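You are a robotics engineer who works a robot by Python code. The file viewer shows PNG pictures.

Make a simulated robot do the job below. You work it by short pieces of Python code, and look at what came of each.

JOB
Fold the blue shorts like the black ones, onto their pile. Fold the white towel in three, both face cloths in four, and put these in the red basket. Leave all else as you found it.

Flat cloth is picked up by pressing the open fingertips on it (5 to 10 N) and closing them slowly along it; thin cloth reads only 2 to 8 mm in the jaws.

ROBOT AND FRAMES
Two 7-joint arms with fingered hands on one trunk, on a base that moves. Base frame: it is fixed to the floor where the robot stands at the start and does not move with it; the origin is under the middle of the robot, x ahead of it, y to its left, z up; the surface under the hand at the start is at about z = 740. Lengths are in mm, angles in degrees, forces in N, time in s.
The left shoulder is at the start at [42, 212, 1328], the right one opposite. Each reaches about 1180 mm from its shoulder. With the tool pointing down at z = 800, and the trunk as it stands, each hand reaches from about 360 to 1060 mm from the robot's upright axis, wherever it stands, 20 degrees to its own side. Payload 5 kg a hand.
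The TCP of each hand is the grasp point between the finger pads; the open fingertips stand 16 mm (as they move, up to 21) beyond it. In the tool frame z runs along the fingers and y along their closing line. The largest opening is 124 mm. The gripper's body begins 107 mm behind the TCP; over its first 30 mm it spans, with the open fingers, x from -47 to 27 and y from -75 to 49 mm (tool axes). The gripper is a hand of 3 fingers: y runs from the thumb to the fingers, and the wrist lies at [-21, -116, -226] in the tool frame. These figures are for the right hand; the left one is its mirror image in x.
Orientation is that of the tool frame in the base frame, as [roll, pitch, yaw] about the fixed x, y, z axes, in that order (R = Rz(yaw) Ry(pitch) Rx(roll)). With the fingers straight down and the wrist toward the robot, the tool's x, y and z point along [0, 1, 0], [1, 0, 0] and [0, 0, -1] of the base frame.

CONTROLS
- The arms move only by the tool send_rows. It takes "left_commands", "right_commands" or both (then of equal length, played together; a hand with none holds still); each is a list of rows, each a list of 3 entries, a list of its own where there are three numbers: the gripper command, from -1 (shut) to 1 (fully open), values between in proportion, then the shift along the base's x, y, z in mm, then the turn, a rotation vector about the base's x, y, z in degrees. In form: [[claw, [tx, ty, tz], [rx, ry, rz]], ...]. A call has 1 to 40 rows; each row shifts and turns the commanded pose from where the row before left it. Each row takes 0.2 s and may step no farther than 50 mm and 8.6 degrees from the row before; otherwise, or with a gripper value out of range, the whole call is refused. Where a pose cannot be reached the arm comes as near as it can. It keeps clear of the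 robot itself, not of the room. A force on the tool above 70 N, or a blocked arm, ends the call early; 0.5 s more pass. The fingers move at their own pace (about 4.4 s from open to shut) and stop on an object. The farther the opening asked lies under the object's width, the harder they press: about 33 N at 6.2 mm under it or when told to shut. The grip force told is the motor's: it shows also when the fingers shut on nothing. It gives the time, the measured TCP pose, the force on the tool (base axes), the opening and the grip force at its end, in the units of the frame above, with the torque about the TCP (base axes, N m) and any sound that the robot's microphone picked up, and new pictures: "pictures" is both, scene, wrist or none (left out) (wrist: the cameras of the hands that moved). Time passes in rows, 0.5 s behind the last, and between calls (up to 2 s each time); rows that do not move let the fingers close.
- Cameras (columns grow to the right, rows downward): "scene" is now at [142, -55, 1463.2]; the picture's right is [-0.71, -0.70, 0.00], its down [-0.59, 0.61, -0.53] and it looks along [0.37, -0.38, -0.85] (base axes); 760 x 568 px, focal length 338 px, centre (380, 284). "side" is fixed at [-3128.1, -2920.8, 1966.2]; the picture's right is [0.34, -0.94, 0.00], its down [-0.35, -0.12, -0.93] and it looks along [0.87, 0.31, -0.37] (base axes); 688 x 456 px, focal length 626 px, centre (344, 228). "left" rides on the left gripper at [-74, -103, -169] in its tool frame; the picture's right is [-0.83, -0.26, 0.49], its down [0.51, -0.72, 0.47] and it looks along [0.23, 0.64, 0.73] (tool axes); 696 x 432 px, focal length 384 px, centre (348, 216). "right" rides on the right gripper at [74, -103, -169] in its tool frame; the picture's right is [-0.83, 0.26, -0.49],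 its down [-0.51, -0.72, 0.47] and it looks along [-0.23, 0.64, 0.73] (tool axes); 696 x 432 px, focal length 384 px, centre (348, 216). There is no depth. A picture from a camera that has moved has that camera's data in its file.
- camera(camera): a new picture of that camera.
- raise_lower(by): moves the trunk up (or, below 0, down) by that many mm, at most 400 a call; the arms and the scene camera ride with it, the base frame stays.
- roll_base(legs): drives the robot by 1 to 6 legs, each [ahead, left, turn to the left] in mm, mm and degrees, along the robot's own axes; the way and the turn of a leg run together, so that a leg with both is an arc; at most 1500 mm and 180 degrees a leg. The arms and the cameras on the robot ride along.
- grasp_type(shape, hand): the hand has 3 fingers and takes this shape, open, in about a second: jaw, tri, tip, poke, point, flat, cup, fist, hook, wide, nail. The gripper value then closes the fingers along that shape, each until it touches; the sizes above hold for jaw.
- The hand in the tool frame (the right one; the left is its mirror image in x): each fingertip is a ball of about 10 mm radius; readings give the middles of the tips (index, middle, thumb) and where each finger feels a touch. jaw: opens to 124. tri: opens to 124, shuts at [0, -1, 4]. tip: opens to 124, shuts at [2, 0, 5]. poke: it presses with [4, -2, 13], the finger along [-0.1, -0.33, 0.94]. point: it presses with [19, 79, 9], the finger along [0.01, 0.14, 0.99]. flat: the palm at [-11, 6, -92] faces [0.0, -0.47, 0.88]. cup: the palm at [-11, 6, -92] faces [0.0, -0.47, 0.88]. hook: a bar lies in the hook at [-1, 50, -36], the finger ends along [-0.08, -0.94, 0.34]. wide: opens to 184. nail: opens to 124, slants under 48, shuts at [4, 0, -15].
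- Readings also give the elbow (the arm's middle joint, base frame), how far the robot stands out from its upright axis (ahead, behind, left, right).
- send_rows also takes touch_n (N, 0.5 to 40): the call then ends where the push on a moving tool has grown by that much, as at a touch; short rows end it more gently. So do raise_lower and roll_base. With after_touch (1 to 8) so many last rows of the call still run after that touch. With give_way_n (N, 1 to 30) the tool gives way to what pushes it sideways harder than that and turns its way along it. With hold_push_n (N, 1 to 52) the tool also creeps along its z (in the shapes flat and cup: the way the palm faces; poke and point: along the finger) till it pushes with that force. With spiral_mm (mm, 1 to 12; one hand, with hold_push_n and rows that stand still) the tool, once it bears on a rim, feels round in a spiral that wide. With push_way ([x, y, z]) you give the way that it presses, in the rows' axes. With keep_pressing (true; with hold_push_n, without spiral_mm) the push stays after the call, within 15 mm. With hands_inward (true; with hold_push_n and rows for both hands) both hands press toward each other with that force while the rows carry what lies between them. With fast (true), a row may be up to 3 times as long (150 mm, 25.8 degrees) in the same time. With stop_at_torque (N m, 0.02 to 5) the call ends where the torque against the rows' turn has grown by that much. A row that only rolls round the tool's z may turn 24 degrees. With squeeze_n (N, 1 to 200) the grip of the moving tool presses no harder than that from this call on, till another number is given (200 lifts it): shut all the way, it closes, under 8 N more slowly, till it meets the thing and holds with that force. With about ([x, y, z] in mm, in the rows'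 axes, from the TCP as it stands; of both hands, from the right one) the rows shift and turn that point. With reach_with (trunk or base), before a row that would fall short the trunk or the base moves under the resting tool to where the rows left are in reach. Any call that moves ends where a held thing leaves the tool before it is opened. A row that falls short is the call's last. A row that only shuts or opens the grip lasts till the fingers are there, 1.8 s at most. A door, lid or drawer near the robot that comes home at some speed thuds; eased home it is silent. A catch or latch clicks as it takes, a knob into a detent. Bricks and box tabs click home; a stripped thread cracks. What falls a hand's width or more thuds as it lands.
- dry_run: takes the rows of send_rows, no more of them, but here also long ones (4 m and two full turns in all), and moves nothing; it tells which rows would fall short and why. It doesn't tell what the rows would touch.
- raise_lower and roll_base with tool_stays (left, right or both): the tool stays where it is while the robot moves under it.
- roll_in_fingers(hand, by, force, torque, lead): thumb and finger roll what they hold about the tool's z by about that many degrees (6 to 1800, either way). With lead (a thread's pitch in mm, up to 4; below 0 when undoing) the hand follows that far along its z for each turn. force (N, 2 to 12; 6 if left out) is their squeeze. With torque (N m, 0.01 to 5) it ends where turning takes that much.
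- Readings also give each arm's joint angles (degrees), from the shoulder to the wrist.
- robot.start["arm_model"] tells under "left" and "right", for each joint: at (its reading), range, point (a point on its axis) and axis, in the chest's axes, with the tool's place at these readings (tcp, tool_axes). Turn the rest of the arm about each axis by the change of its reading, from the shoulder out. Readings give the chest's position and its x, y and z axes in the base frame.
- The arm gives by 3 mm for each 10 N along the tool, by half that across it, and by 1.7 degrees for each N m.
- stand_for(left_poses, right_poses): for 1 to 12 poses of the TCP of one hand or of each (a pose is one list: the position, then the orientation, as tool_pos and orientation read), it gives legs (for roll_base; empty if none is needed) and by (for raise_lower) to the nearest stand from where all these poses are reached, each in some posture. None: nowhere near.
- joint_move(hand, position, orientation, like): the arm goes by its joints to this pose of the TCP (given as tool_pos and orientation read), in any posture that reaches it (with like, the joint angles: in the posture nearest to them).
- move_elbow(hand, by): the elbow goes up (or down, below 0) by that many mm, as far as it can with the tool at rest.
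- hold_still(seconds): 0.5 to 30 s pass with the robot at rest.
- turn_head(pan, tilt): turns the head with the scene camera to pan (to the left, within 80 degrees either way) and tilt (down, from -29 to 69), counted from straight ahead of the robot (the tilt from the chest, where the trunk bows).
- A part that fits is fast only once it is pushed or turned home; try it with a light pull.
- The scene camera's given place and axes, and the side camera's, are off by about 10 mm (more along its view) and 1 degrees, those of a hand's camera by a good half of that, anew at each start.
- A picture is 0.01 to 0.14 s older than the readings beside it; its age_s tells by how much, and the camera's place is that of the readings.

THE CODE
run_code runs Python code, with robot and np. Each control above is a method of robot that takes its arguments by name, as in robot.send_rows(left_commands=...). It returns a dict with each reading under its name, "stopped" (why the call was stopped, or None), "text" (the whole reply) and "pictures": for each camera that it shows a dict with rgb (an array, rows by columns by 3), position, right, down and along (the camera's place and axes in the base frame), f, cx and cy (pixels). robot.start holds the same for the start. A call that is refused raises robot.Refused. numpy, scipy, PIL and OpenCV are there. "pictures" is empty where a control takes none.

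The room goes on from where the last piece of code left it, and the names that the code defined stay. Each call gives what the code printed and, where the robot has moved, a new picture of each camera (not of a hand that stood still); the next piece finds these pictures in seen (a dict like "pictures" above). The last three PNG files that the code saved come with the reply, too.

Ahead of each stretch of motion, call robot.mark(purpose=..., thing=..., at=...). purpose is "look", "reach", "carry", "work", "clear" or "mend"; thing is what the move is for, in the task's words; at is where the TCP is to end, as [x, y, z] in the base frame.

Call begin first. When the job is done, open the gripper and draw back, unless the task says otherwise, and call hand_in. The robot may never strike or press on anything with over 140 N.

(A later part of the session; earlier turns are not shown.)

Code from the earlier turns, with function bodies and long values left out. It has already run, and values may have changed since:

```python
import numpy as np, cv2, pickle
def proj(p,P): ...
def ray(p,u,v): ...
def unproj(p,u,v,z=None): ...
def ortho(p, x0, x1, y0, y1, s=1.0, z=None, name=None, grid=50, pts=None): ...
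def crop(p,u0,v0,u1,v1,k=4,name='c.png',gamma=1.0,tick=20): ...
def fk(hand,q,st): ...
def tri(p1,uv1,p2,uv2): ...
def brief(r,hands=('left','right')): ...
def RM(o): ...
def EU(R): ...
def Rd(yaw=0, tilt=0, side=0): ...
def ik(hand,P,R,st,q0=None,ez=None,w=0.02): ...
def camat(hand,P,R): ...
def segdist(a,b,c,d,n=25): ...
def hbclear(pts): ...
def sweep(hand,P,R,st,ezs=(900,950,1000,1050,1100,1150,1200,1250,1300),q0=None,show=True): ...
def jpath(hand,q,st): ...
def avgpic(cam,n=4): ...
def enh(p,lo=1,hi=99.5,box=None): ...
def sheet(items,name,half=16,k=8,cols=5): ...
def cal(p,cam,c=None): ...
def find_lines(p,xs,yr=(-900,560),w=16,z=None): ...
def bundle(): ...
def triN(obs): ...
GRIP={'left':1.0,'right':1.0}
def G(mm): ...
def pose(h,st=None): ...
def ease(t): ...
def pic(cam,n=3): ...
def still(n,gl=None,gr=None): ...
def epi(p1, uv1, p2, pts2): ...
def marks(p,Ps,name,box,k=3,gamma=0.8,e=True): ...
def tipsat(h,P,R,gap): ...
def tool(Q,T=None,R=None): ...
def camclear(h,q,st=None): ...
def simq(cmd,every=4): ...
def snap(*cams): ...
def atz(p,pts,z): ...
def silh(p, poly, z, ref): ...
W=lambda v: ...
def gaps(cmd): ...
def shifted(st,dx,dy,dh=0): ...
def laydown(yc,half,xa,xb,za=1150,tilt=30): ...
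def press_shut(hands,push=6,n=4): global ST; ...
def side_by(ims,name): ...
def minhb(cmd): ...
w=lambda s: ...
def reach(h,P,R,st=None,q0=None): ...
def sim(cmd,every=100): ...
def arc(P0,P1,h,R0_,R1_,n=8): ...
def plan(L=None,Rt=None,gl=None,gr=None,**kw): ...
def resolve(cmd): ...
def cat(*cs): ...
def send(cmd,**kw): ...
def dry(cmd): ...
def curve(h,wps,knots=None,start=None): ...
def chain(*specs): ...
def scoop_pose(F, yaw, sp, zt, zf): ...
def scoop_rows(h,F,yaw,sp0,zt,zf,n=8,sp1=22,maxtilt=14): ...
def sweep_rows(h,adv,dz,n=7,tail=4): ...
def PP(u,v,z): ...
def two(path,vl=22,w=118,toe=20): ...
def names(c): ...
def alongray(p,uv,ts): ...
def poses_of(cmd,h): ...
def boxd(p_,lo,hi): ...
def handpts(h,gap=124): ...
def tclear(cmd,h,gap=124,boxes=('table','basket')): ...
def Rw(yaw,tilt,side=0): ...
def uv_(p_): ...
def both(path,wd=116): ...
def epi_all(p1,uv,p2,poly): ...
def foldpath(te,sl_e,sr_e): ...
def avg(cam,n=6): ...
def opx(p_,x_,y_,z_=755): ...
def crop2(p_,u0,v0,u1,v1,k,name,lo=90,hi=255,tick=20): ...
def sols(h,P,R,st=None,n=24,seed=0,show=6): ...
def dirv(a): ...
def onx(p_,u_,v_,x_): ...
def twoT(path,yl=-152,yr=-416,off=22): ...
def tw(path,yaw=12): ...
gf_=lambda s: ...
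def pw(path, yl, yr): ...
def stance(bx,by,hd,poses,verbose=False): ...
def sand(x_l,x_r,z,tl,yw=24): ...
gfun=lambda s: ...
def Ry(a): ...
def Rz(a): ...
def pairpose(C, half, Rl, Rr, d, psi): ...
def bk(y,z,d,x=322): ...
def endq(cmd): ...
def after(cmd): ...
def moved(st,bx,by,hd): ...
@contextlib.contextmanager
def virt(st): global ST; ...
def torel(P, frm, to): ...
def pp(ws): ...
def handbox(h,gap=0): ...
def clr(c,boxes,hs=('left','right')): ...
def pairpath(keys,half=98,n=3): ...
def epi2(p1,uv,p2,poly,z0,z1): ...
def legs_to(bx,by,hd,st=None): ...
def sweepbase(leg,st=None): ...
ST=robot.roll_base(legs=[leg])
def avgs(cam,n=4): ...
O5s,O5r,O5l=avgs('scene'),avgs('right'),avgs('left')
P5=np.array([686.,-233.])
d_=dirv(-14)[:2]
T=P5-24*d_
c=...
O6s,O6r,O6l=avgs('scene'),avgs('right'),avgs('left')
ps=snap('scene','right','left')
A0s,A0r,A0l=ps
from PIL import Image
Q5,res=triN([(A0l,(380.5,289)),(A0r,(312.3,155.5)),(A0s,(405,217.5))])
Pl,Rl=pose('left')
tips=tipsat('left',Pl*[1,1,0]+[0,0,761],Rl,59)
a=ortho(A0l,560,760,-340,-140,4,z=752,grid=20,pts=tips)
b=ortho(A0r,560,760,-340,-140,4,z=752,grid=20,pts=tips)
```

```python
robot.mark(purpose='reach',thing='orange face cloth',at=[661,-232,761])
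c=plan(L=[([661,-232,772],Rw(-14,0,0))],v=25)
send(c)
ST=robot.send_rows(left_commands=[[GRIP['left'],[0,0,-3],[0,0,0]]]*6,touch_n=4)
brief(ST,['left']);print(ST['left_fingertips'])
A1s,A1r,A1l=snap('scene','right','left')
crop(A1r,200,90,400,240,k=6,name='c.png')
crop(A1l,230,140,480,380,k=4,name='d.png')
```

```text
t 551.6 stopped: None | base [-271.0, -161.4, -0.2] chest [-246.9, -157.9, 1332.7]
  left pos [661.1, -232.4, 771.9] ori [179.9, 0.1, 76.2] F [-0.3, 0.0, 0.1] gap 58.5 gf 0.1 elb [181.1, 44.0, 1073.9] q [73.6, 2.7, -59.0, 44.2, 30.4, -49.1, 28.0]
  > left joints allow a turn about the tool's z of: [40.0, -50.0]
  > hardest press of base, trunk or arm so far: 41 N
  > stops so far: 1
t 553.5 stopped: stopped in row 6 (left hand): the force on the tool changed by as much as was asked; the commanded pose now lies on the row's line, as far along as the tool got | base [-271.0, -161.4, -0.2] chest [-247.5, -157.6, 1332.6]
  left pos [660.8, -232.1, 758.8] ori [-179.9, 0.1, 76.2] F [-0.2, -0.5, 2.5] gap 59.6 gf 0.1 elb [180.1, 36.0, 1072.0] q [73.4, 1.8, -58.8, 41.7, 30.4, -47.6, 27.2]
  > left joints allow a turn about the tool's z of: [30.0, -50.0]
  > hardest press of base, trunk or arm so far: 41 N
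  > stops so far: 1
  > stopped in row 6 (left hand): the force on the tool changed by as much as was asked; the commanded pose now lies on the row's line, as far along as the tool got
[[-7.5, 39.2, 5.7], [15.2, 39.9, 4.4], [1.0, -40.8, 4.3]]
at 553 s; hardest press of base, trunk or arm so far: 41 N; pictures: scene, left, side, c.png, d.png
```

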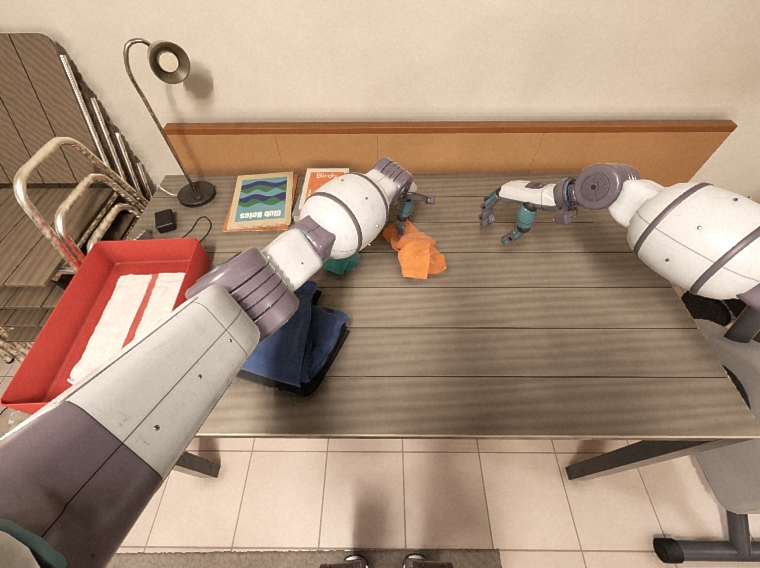

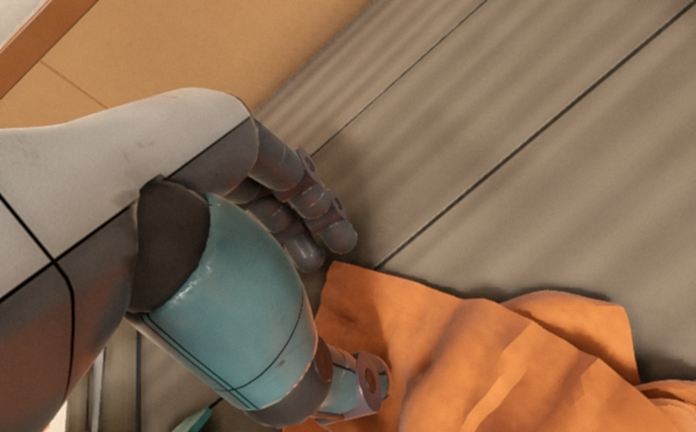

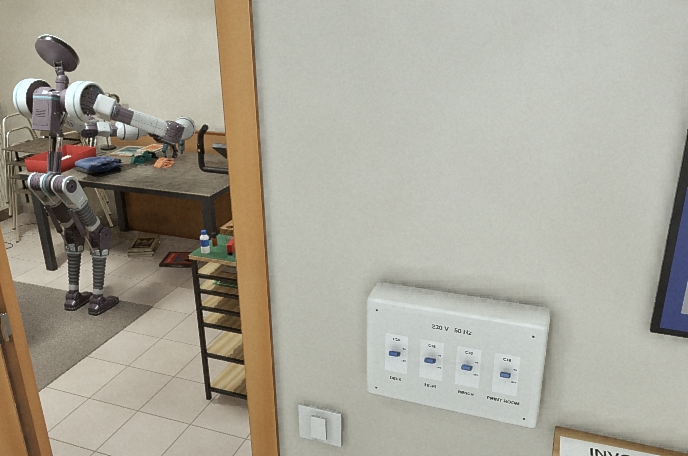

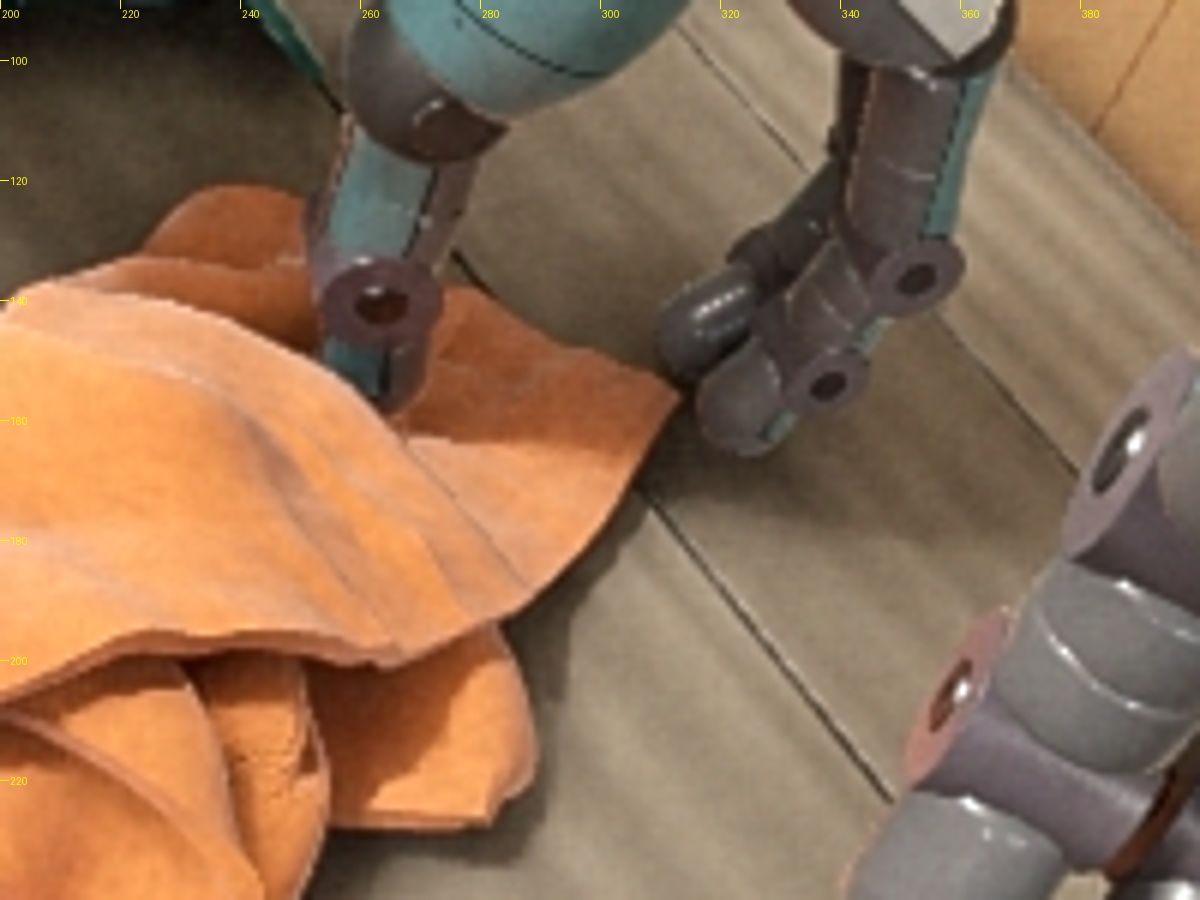

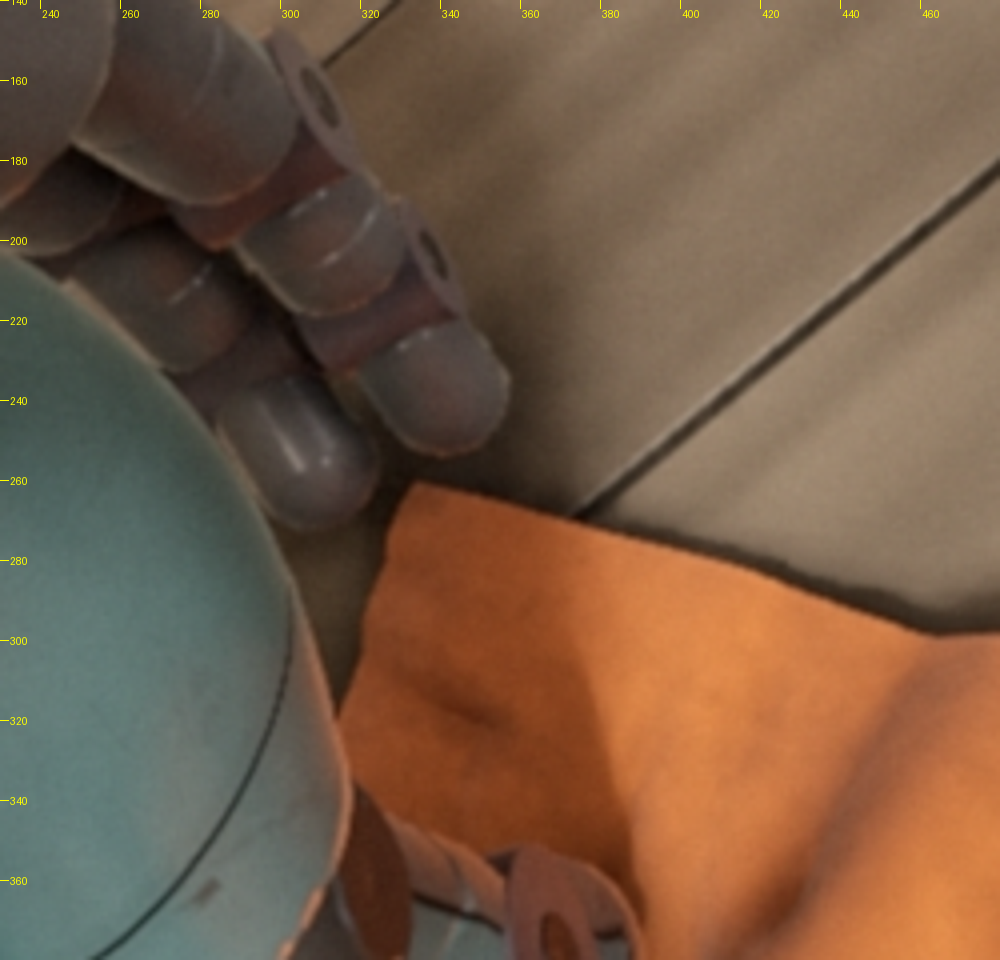

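```python
print(triN([(A1l,(333,261)),(A1r,(313,156))]))
robot.mark(purpose='reach',thing='orange face cloth',at=[661,-232,758])
press_shut(['left'],7,n=2)
A2s,A2r,A2l=snap('scene','right','left')
crop(A2r,200,90,400,240,k=6,name='c.png')
crop(A2l,230,140,480,380,k=4,name='d.png')
```

```text
(array([ 678.4, -239.7,  762.9]), [[0.3, 1.1], [0.5, -0.1]])
t 557.4 stopped: None | base [-271.0, -161.4, -0.2] chest [-248.1, -157.5, 1332.9]
  left pos [661.0, -232.4, 756.8] ori [179.9, 0.1, 76.2] F [-0.8, 1.0, 6.8] gap 0.0 gf 33.3 elb [178.9, 34.0, 1071.9] q [73.3, 1.5, -58.8, 41.2, 30.2, -47.1, 27.1]
  > left joints allow a turn about the tool's z of: [30.0, -50.0]
  > hardest press of base, trunk or arm so far: 41 N
  > stops so far: 1
  tips [[-9.0, 0.9, 4.2], [12.4, -1.1, 3.8], [0.5, -9.3, 3.8]]
at 557 s; hardest press of base, trunk or arm so far: 41 N; pictures: scene, left, side, c.png, d.png
```

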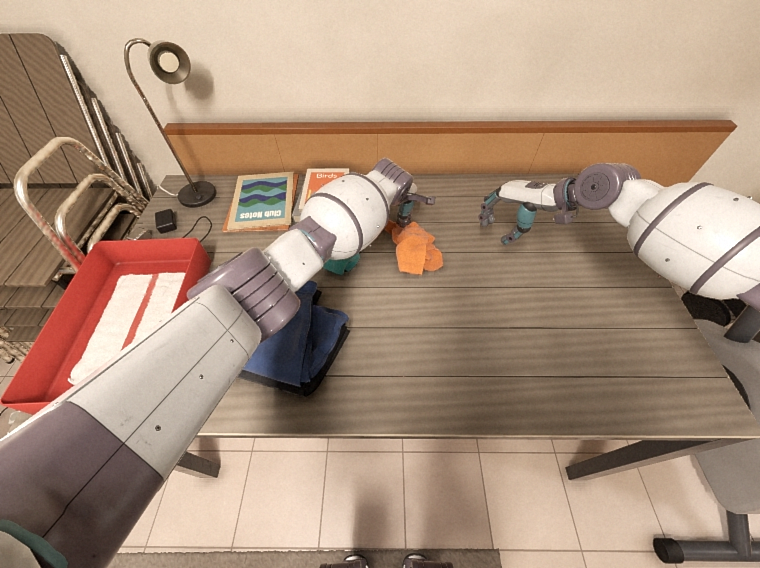

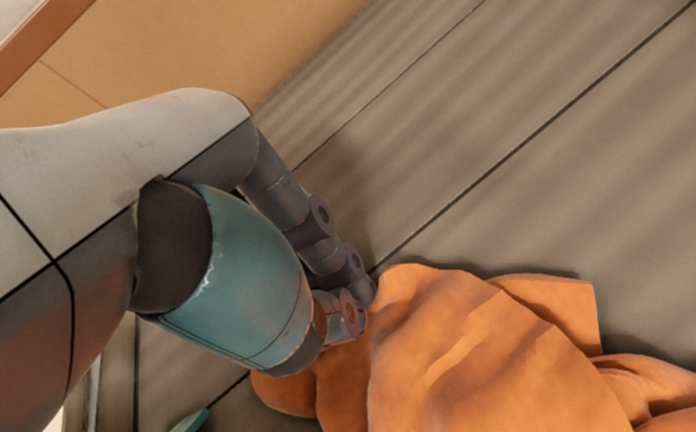

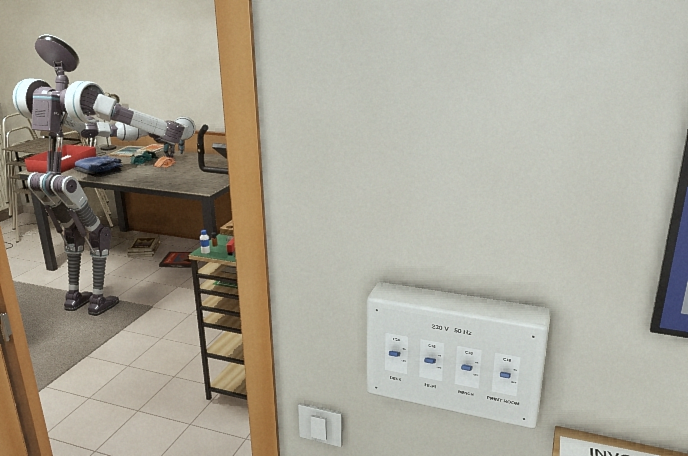

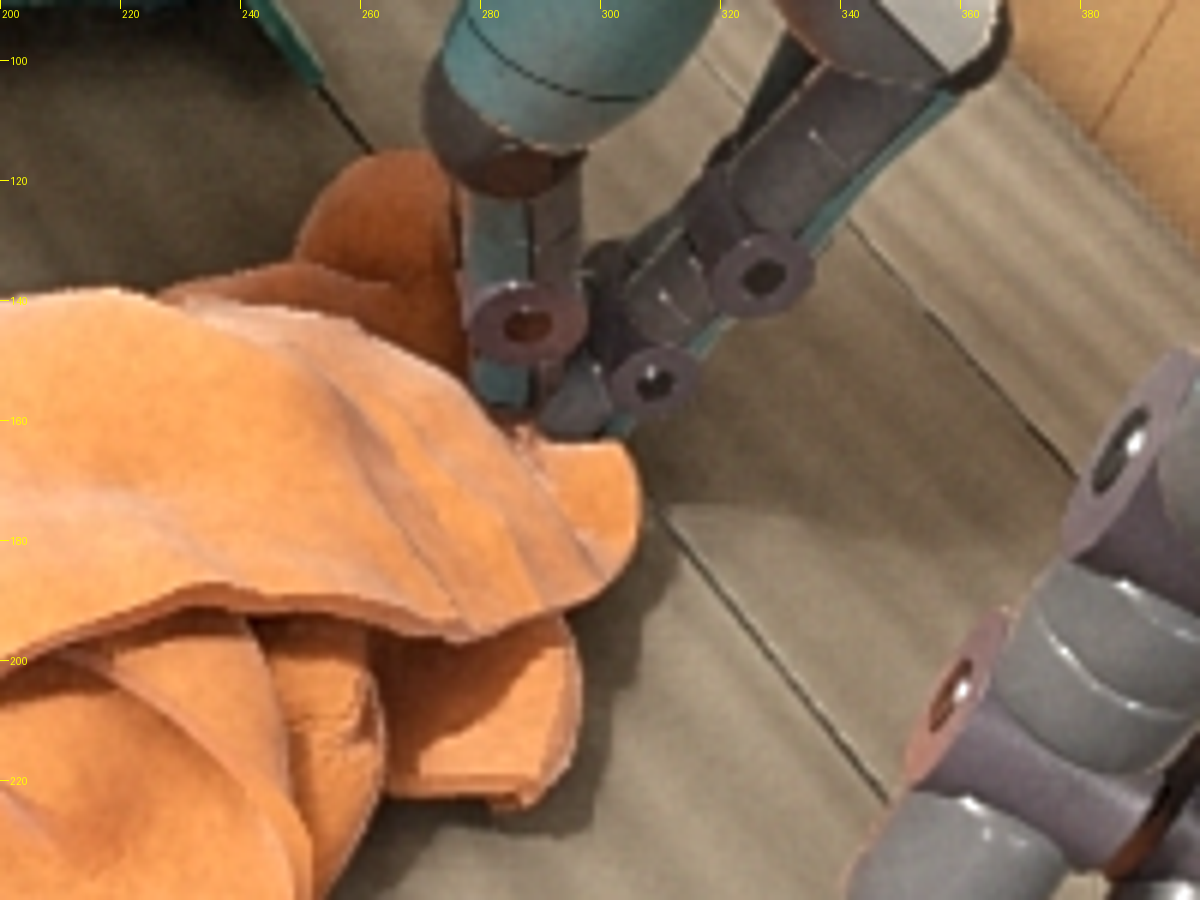

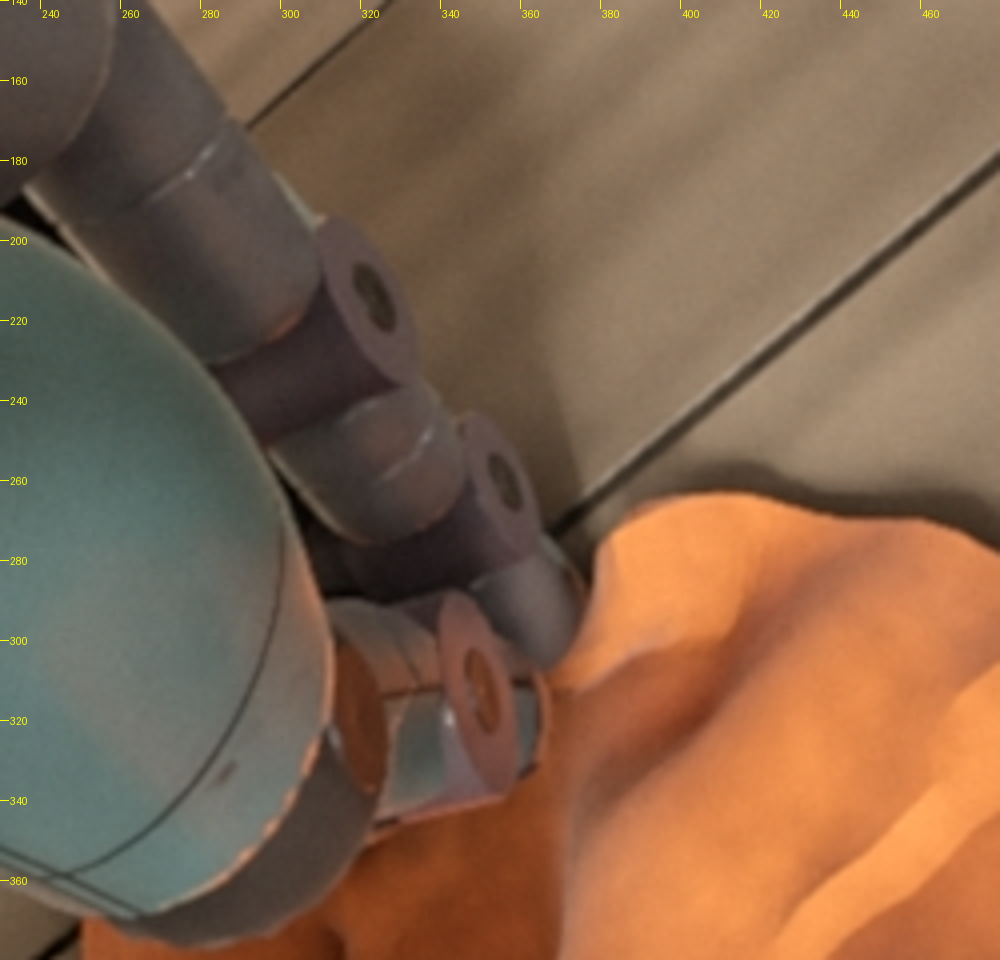

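```python
robot.mark(purpose='carry',thing='orange face cloth',at=[661,-232,788])
ST=robot.send_rows(left_commands=[[-1,[0,0,6],[0,0,0]],[-1,[0,0,10],[0,0,0]],[-1,[0,0,10],[0,0,0]],[-1,[0,0,5],[0,0,0]]])
brief(ST,['left']);print(ST['left_fingertips'])
A3s,A3r,A3l=snap('scene','right','left')
crop(A3r,200,70,400,240,k=6,name='c.png')
crop(A3l,230,180,520,430,k=4,name='d.png')
```

```text
t 558.7 stopped: None | base [-271.0, -161.4, -0.2] chest [-246.9, -157.7, 1332.8]
  left pos [661.2, -231.8, 784.8] ori [179.8, 0.1, 76.2] F [-0.1, -0.1, -0.3] gap 0.0 gf 24.8 elb [181.0, 49.0, 1074.8] q [73.7, 3.2, -58.1, 46.1, 29.9, -50.8, 28.1]
  > left joints allow a turn about the tool's z of: [40.0, -50.0]
  > hardest press of base, trunk or arm so far: 41 N
  > stops so far: 1
[[-9.0, 1.8, 3.6], [13.6, 1.1, 2.6], [0.9, -8.0, 1.8]]
at 559 s; hardest press of base, trunk or arm so far: 41 N; pictures: scene, left, side, c.png, d.png
```

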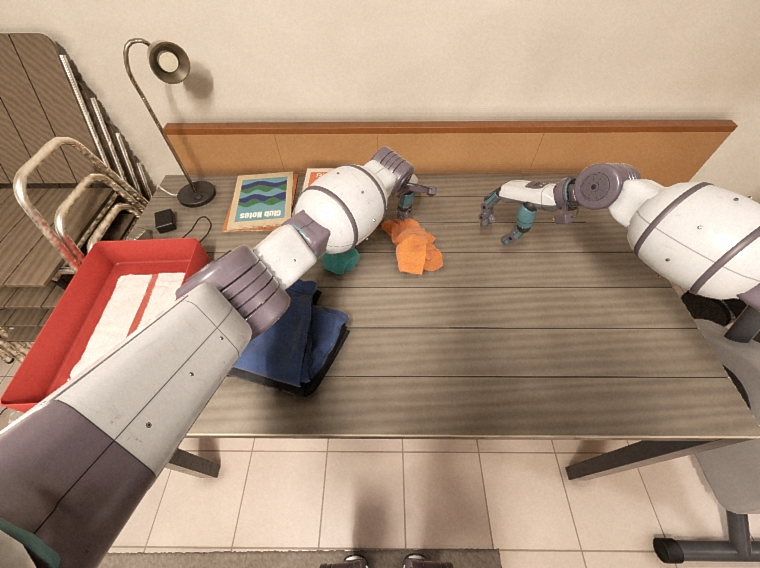

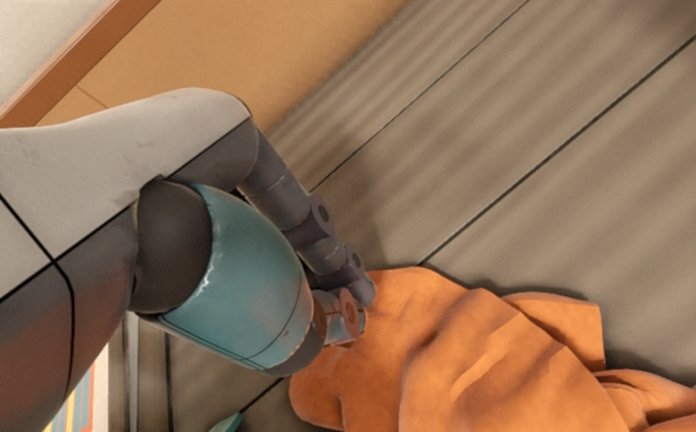

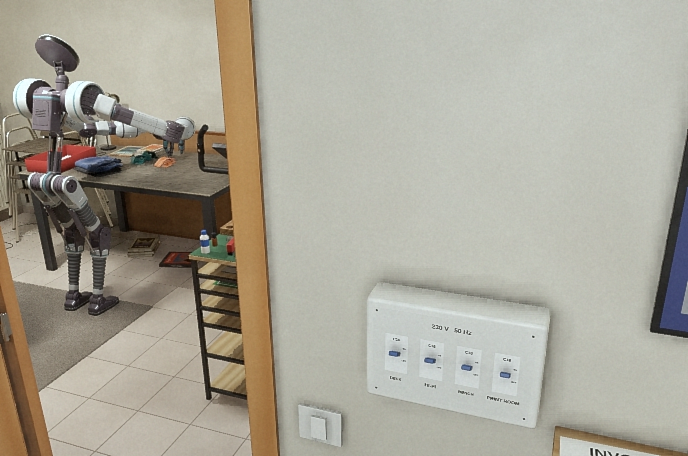

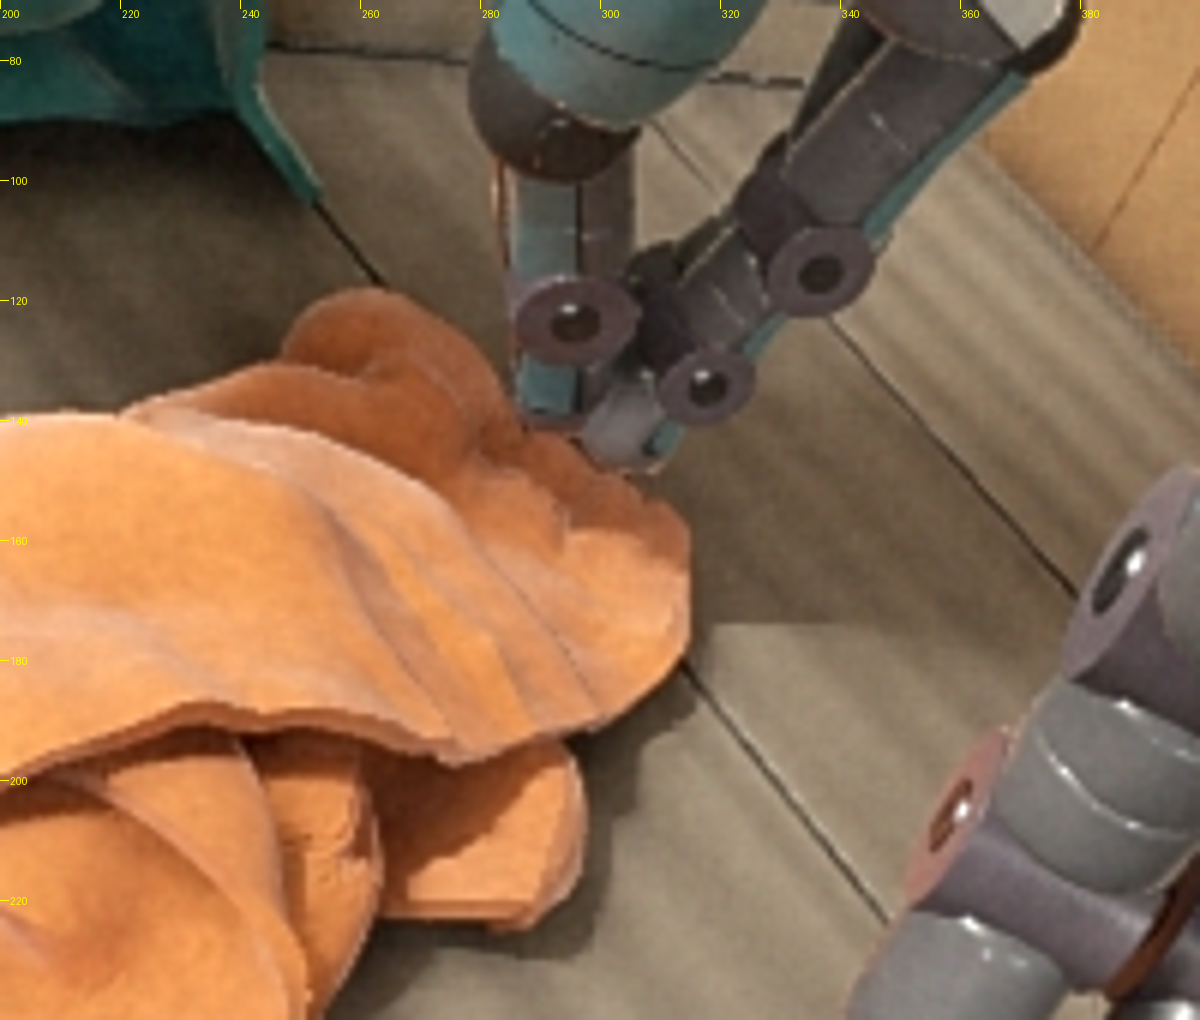

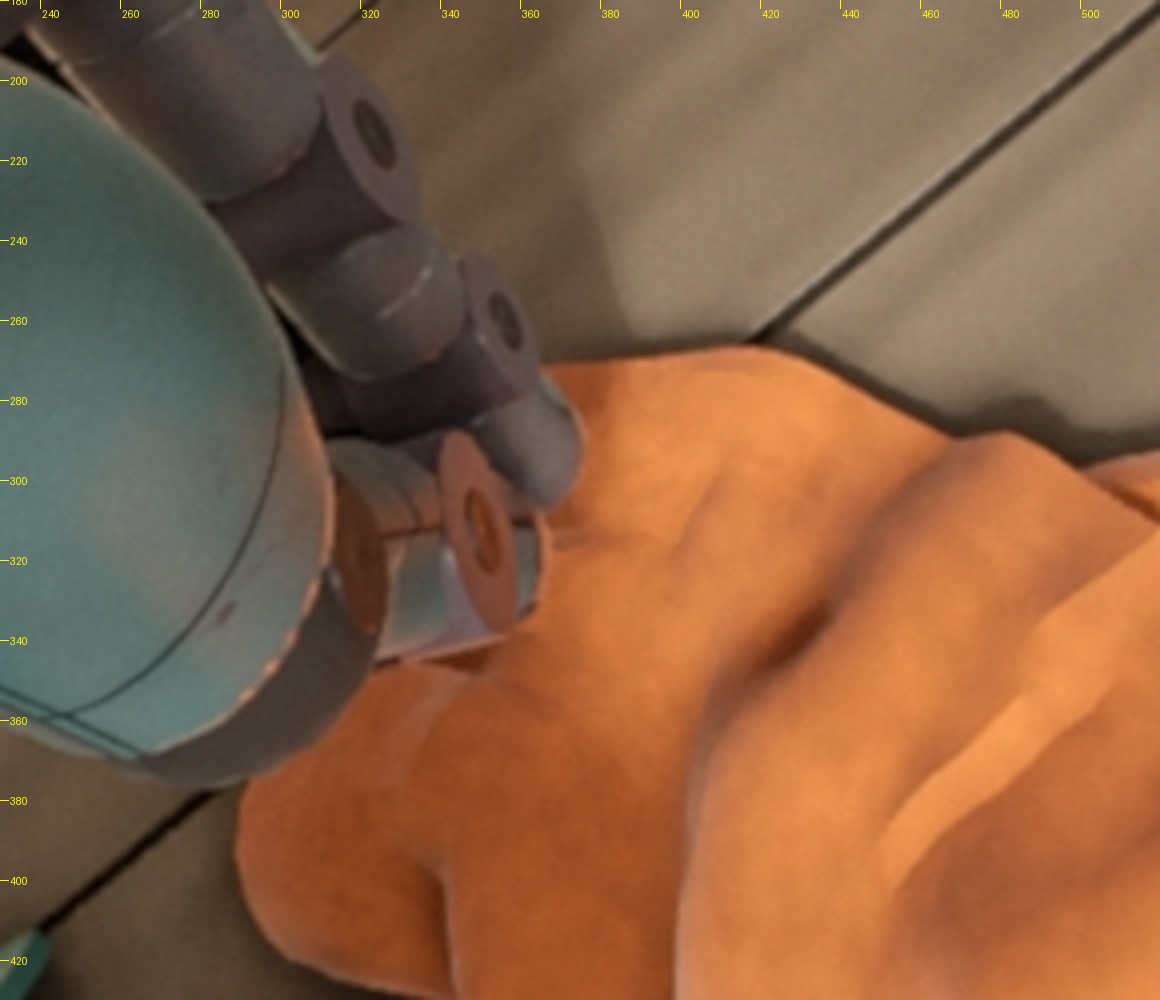

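```python
A3r=avgs('right');A3l=avgs('left');A3s=avgs('scene')
a=ortho(A3l,520,720,-345,-145,4,z=750,grid=20)
b=ortho(A3r,520,720,-345,-145,4,z=750,grid=20)
side_by([a,b],'o.png')
crop(A3s,370,200,460,290,k=10,name='c.png',tick=10)
crop(A3r,100,100,330,280,k=6,name='d.png')
# cross-check of the two arms' calibration: left pads as the right camera should see them
Pl,Rl=pose('left')
for t in ST['left_fingertips']: print(proj(A3r,Pl+Rl@np.array(t))[0].round(1), proj(A3l,Pl+Rl@np.array(t))[0].round(1))
```

```text
[308.3 147. ] [356.3 288.3]
[300.9 133.7] [321.6 307.6]
[298.3 139.8] [344.1 311.4]
at 559 s; hardest press of base, trunk or arm so far: 41 N; pictures: o.png, c.png, d.png
```

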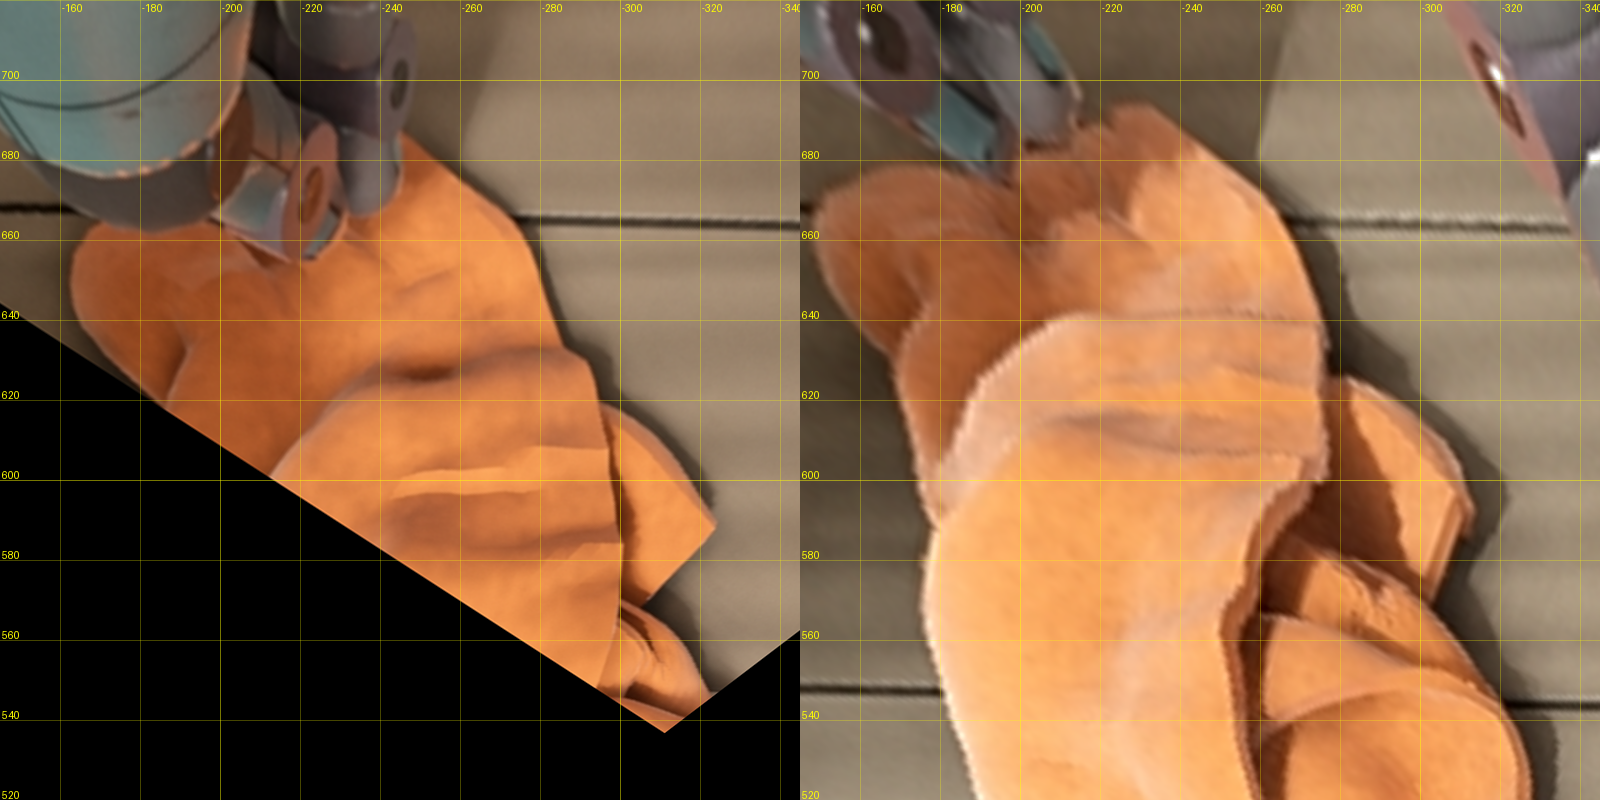

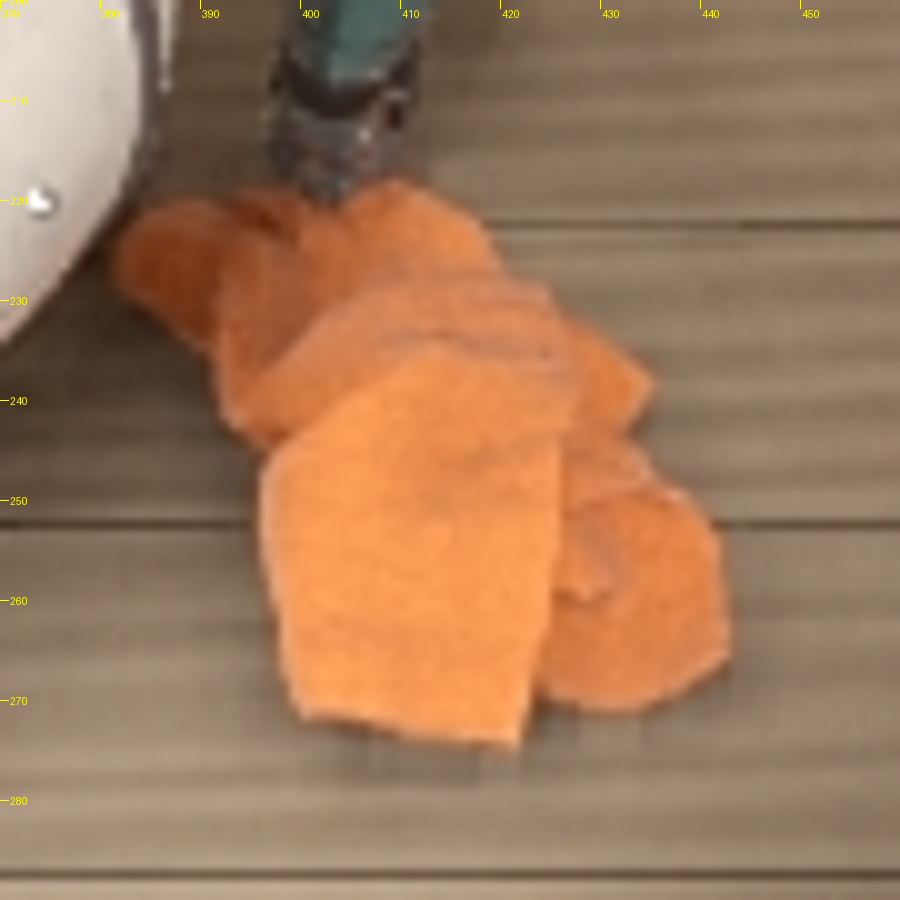

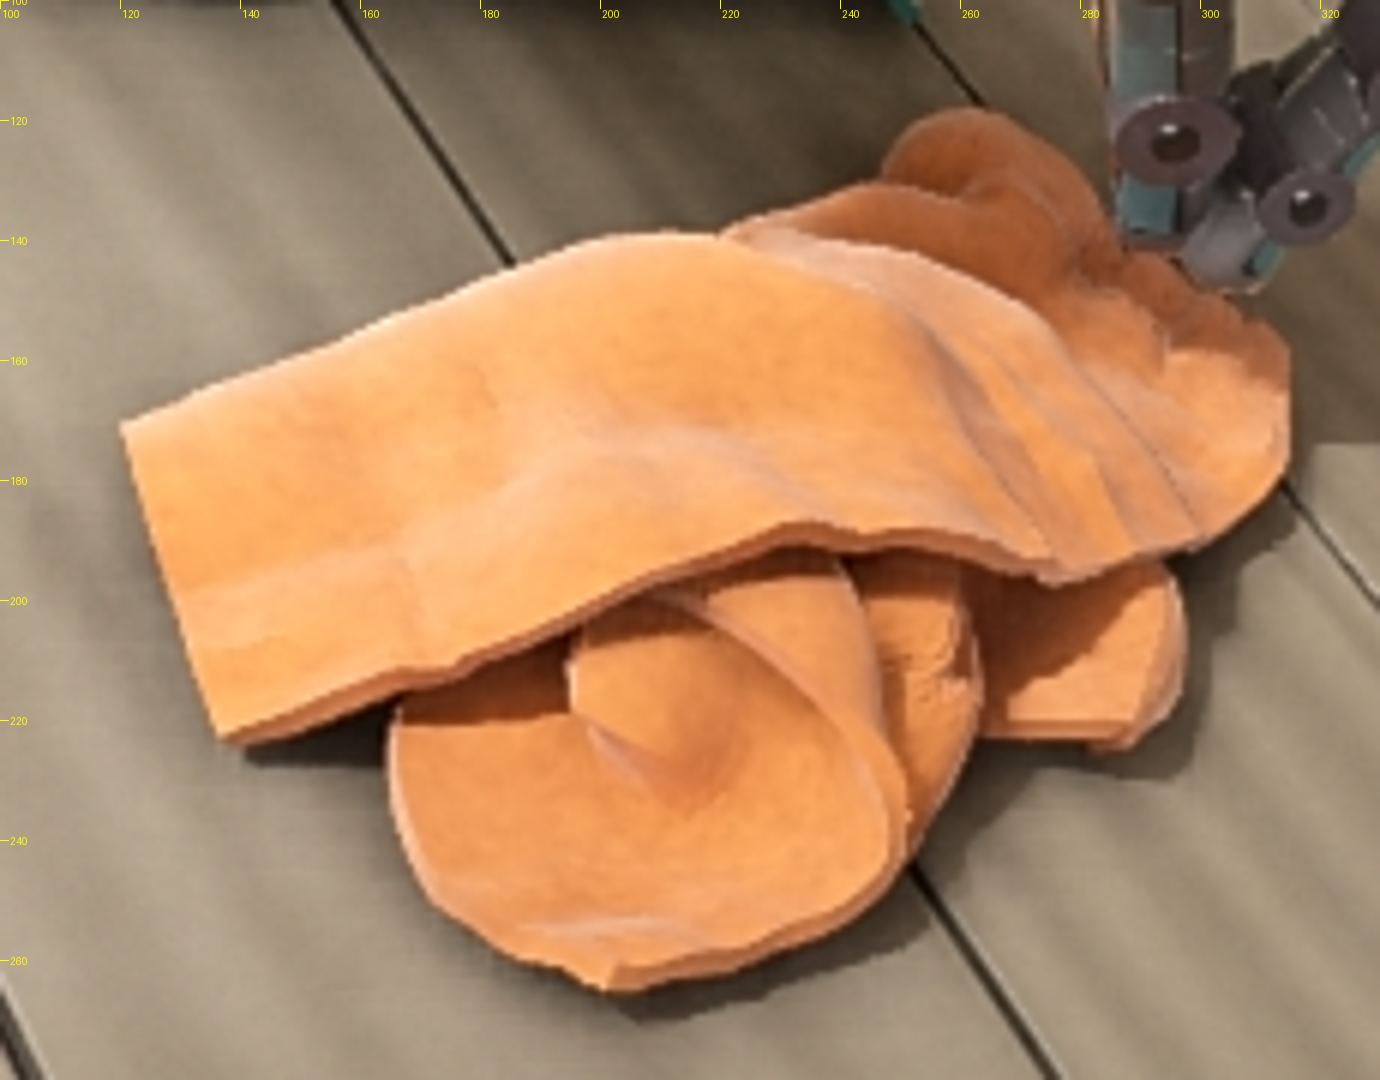

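```python
robot.mark(purpose='mend',thing='orange face cloth',at=[637,-220,763])
Rp=Rw(-29,-3,0)
c=chain(dict(L=[([648,-225,800],Rw(-22,-1,0)),([637,-220,798],Rp)],gl=G(52),v=6,nmin=7))
print(len(c['left_commands']),sim(c))
send(c)
B1s,B1r,B1l=snap('scene','right','left')
Pl,Rl=pose('left')
tips=[Pl*[1,1,0]+[0,0,762]+Rl@np.array(t) for t in tipsat('left',np.zeros(3),np.eye(3),52)]
a=ortho(B1l,560,720,-320,-140,4,z=748,grid=20,pts=tips)
b=ortho(B1r,560,720,-320,-140,4,z=748,grid=20,pts=tips)
side_by([a,b],'o.png')
```

```text
left 10 [ 637. -220.  798.] [ 74.   7. -58.  51.  44. -53.   8.] elb [ 182.   81. 1077.]
  rows 11 {'err': 0, 'hb': 266, 'arms': 117, 'cam': 80, 'low': 207}
11 True
t 561.2 stopped: None | base [-271.0, -161.4, -0.2] chest [-246.9, -157.8, 1332.9]
  left pos [637.7, -221.1, 797.3] ori [-176.8, -0.1, 61.0] F [-0.2, -0.2, -0.3] gap 53.6 gf 0.0 elb [182.0, 77.0, 1077.0] q [73.9, 6.7, -57.6, 50.0, 43.4, -53.3, 7.4]
  > left joints allow a turn about the tool's z of: [40.0, -80.0]
  > hardest press of base, trunk or arm so far: 41 N
  > stops so far: 1
at 561 s; hardest press of base, trunk or arm so far: 41 N; pictures: scene, left, side, o.png
```

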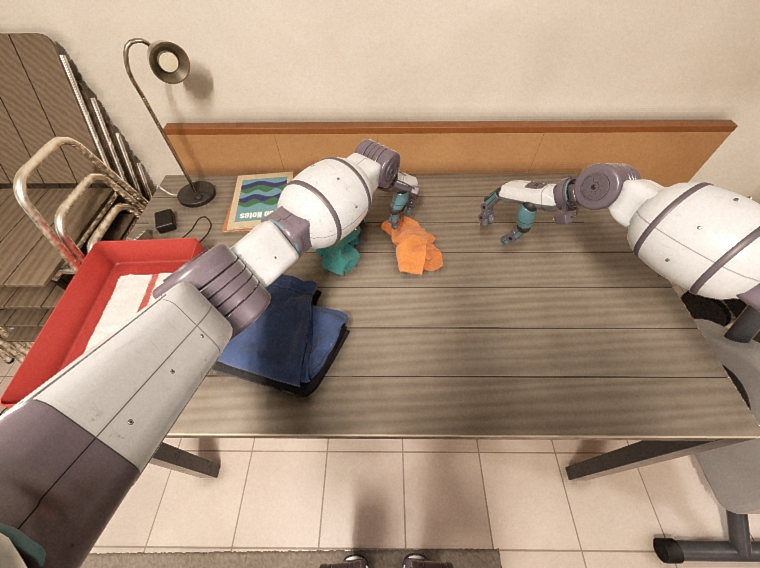

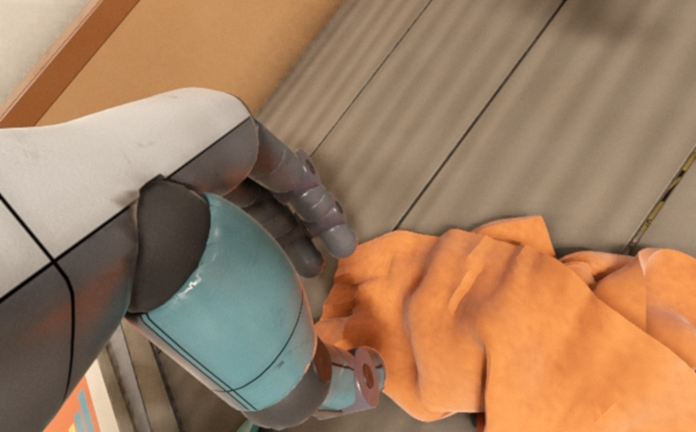

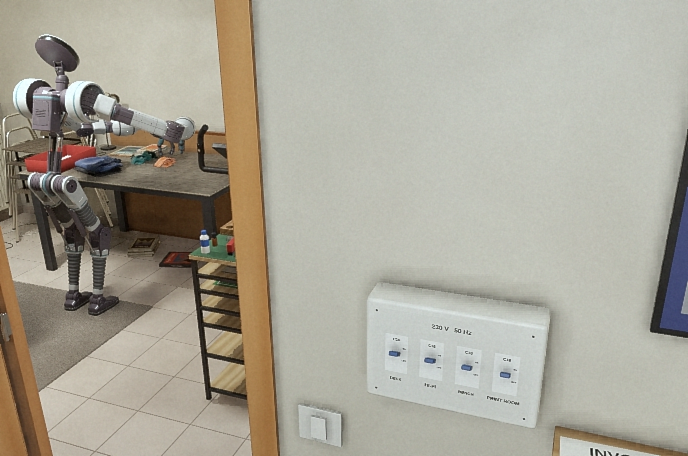

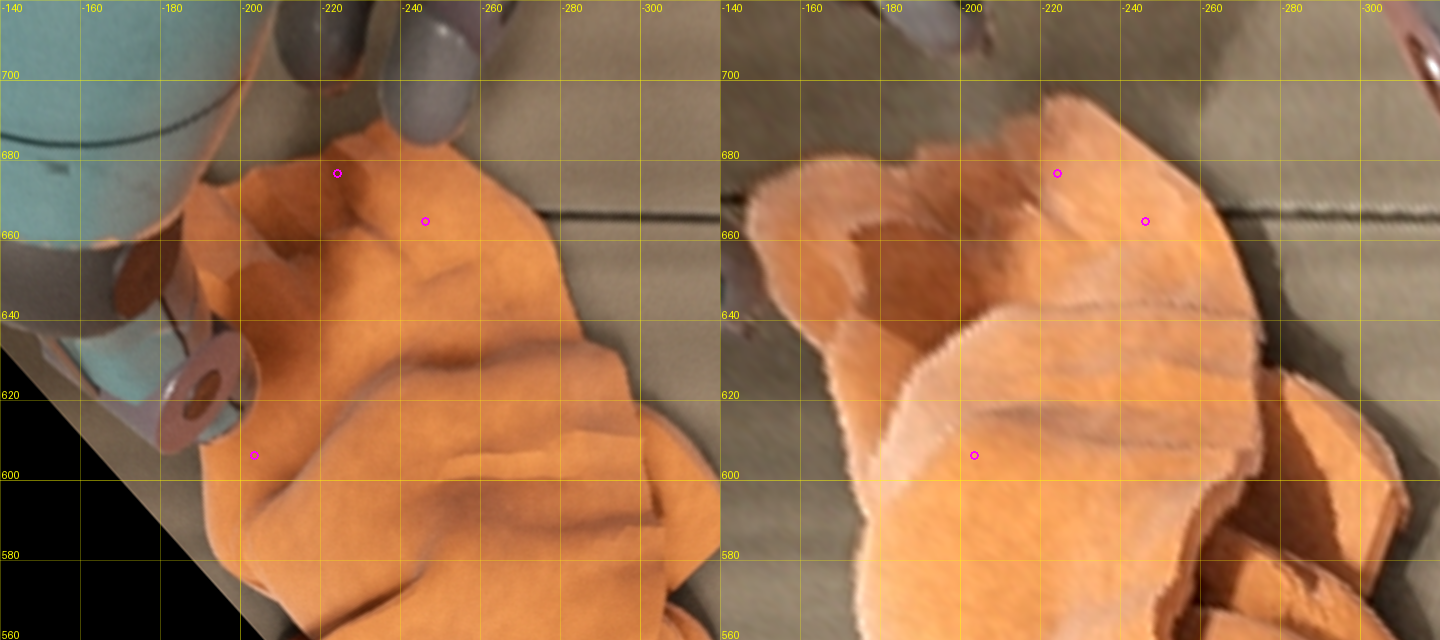

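```python
robot.mark(purpose='reach',thing='orange face cloth',at=[634,-226,762])
send(plan(L=[([634,-226,774],Rp)],v=14),quiet=True)
press_shut(['left'],8,n=6)
B2s,B2r,B2l=snap('scene','right','left')
crop(B2r,170,70,400,240,k=5,name='c.png')
crop(B2l,230,180,520,430,k=4,name='d.png')
```

```text
t 566.9 stopped: None | base [-271.0, -161.4, -0.2] chest [-248.3, -157.5, 1332.8]
  left pos [632.6, -225.2, 757.2] ori [-176.7, -0.1, 61.1] F [0.2, 0.9, 9.0] gap 0.0 gf 33.0 elb [175.9, 60.1, 1066.0] q [72.4, 4.6, -57.5, 45.3, 42.8, -49.6, 5.7]
  > left joints allow a turn about the tool's z of: [30.0, -70.0]
  > hardest press of base, trunk or arm so far: 41 N
  > stops so far: 1
  tips [[-7.5, 1.0, 3.7], [11.3, 1.2, 4.2], [-0.8, -20.8, 2.4]]
at 567 s; hardest press of base, trunk or arm so far: 41 N; pictures: scene, left, side, c.png, d.png
```

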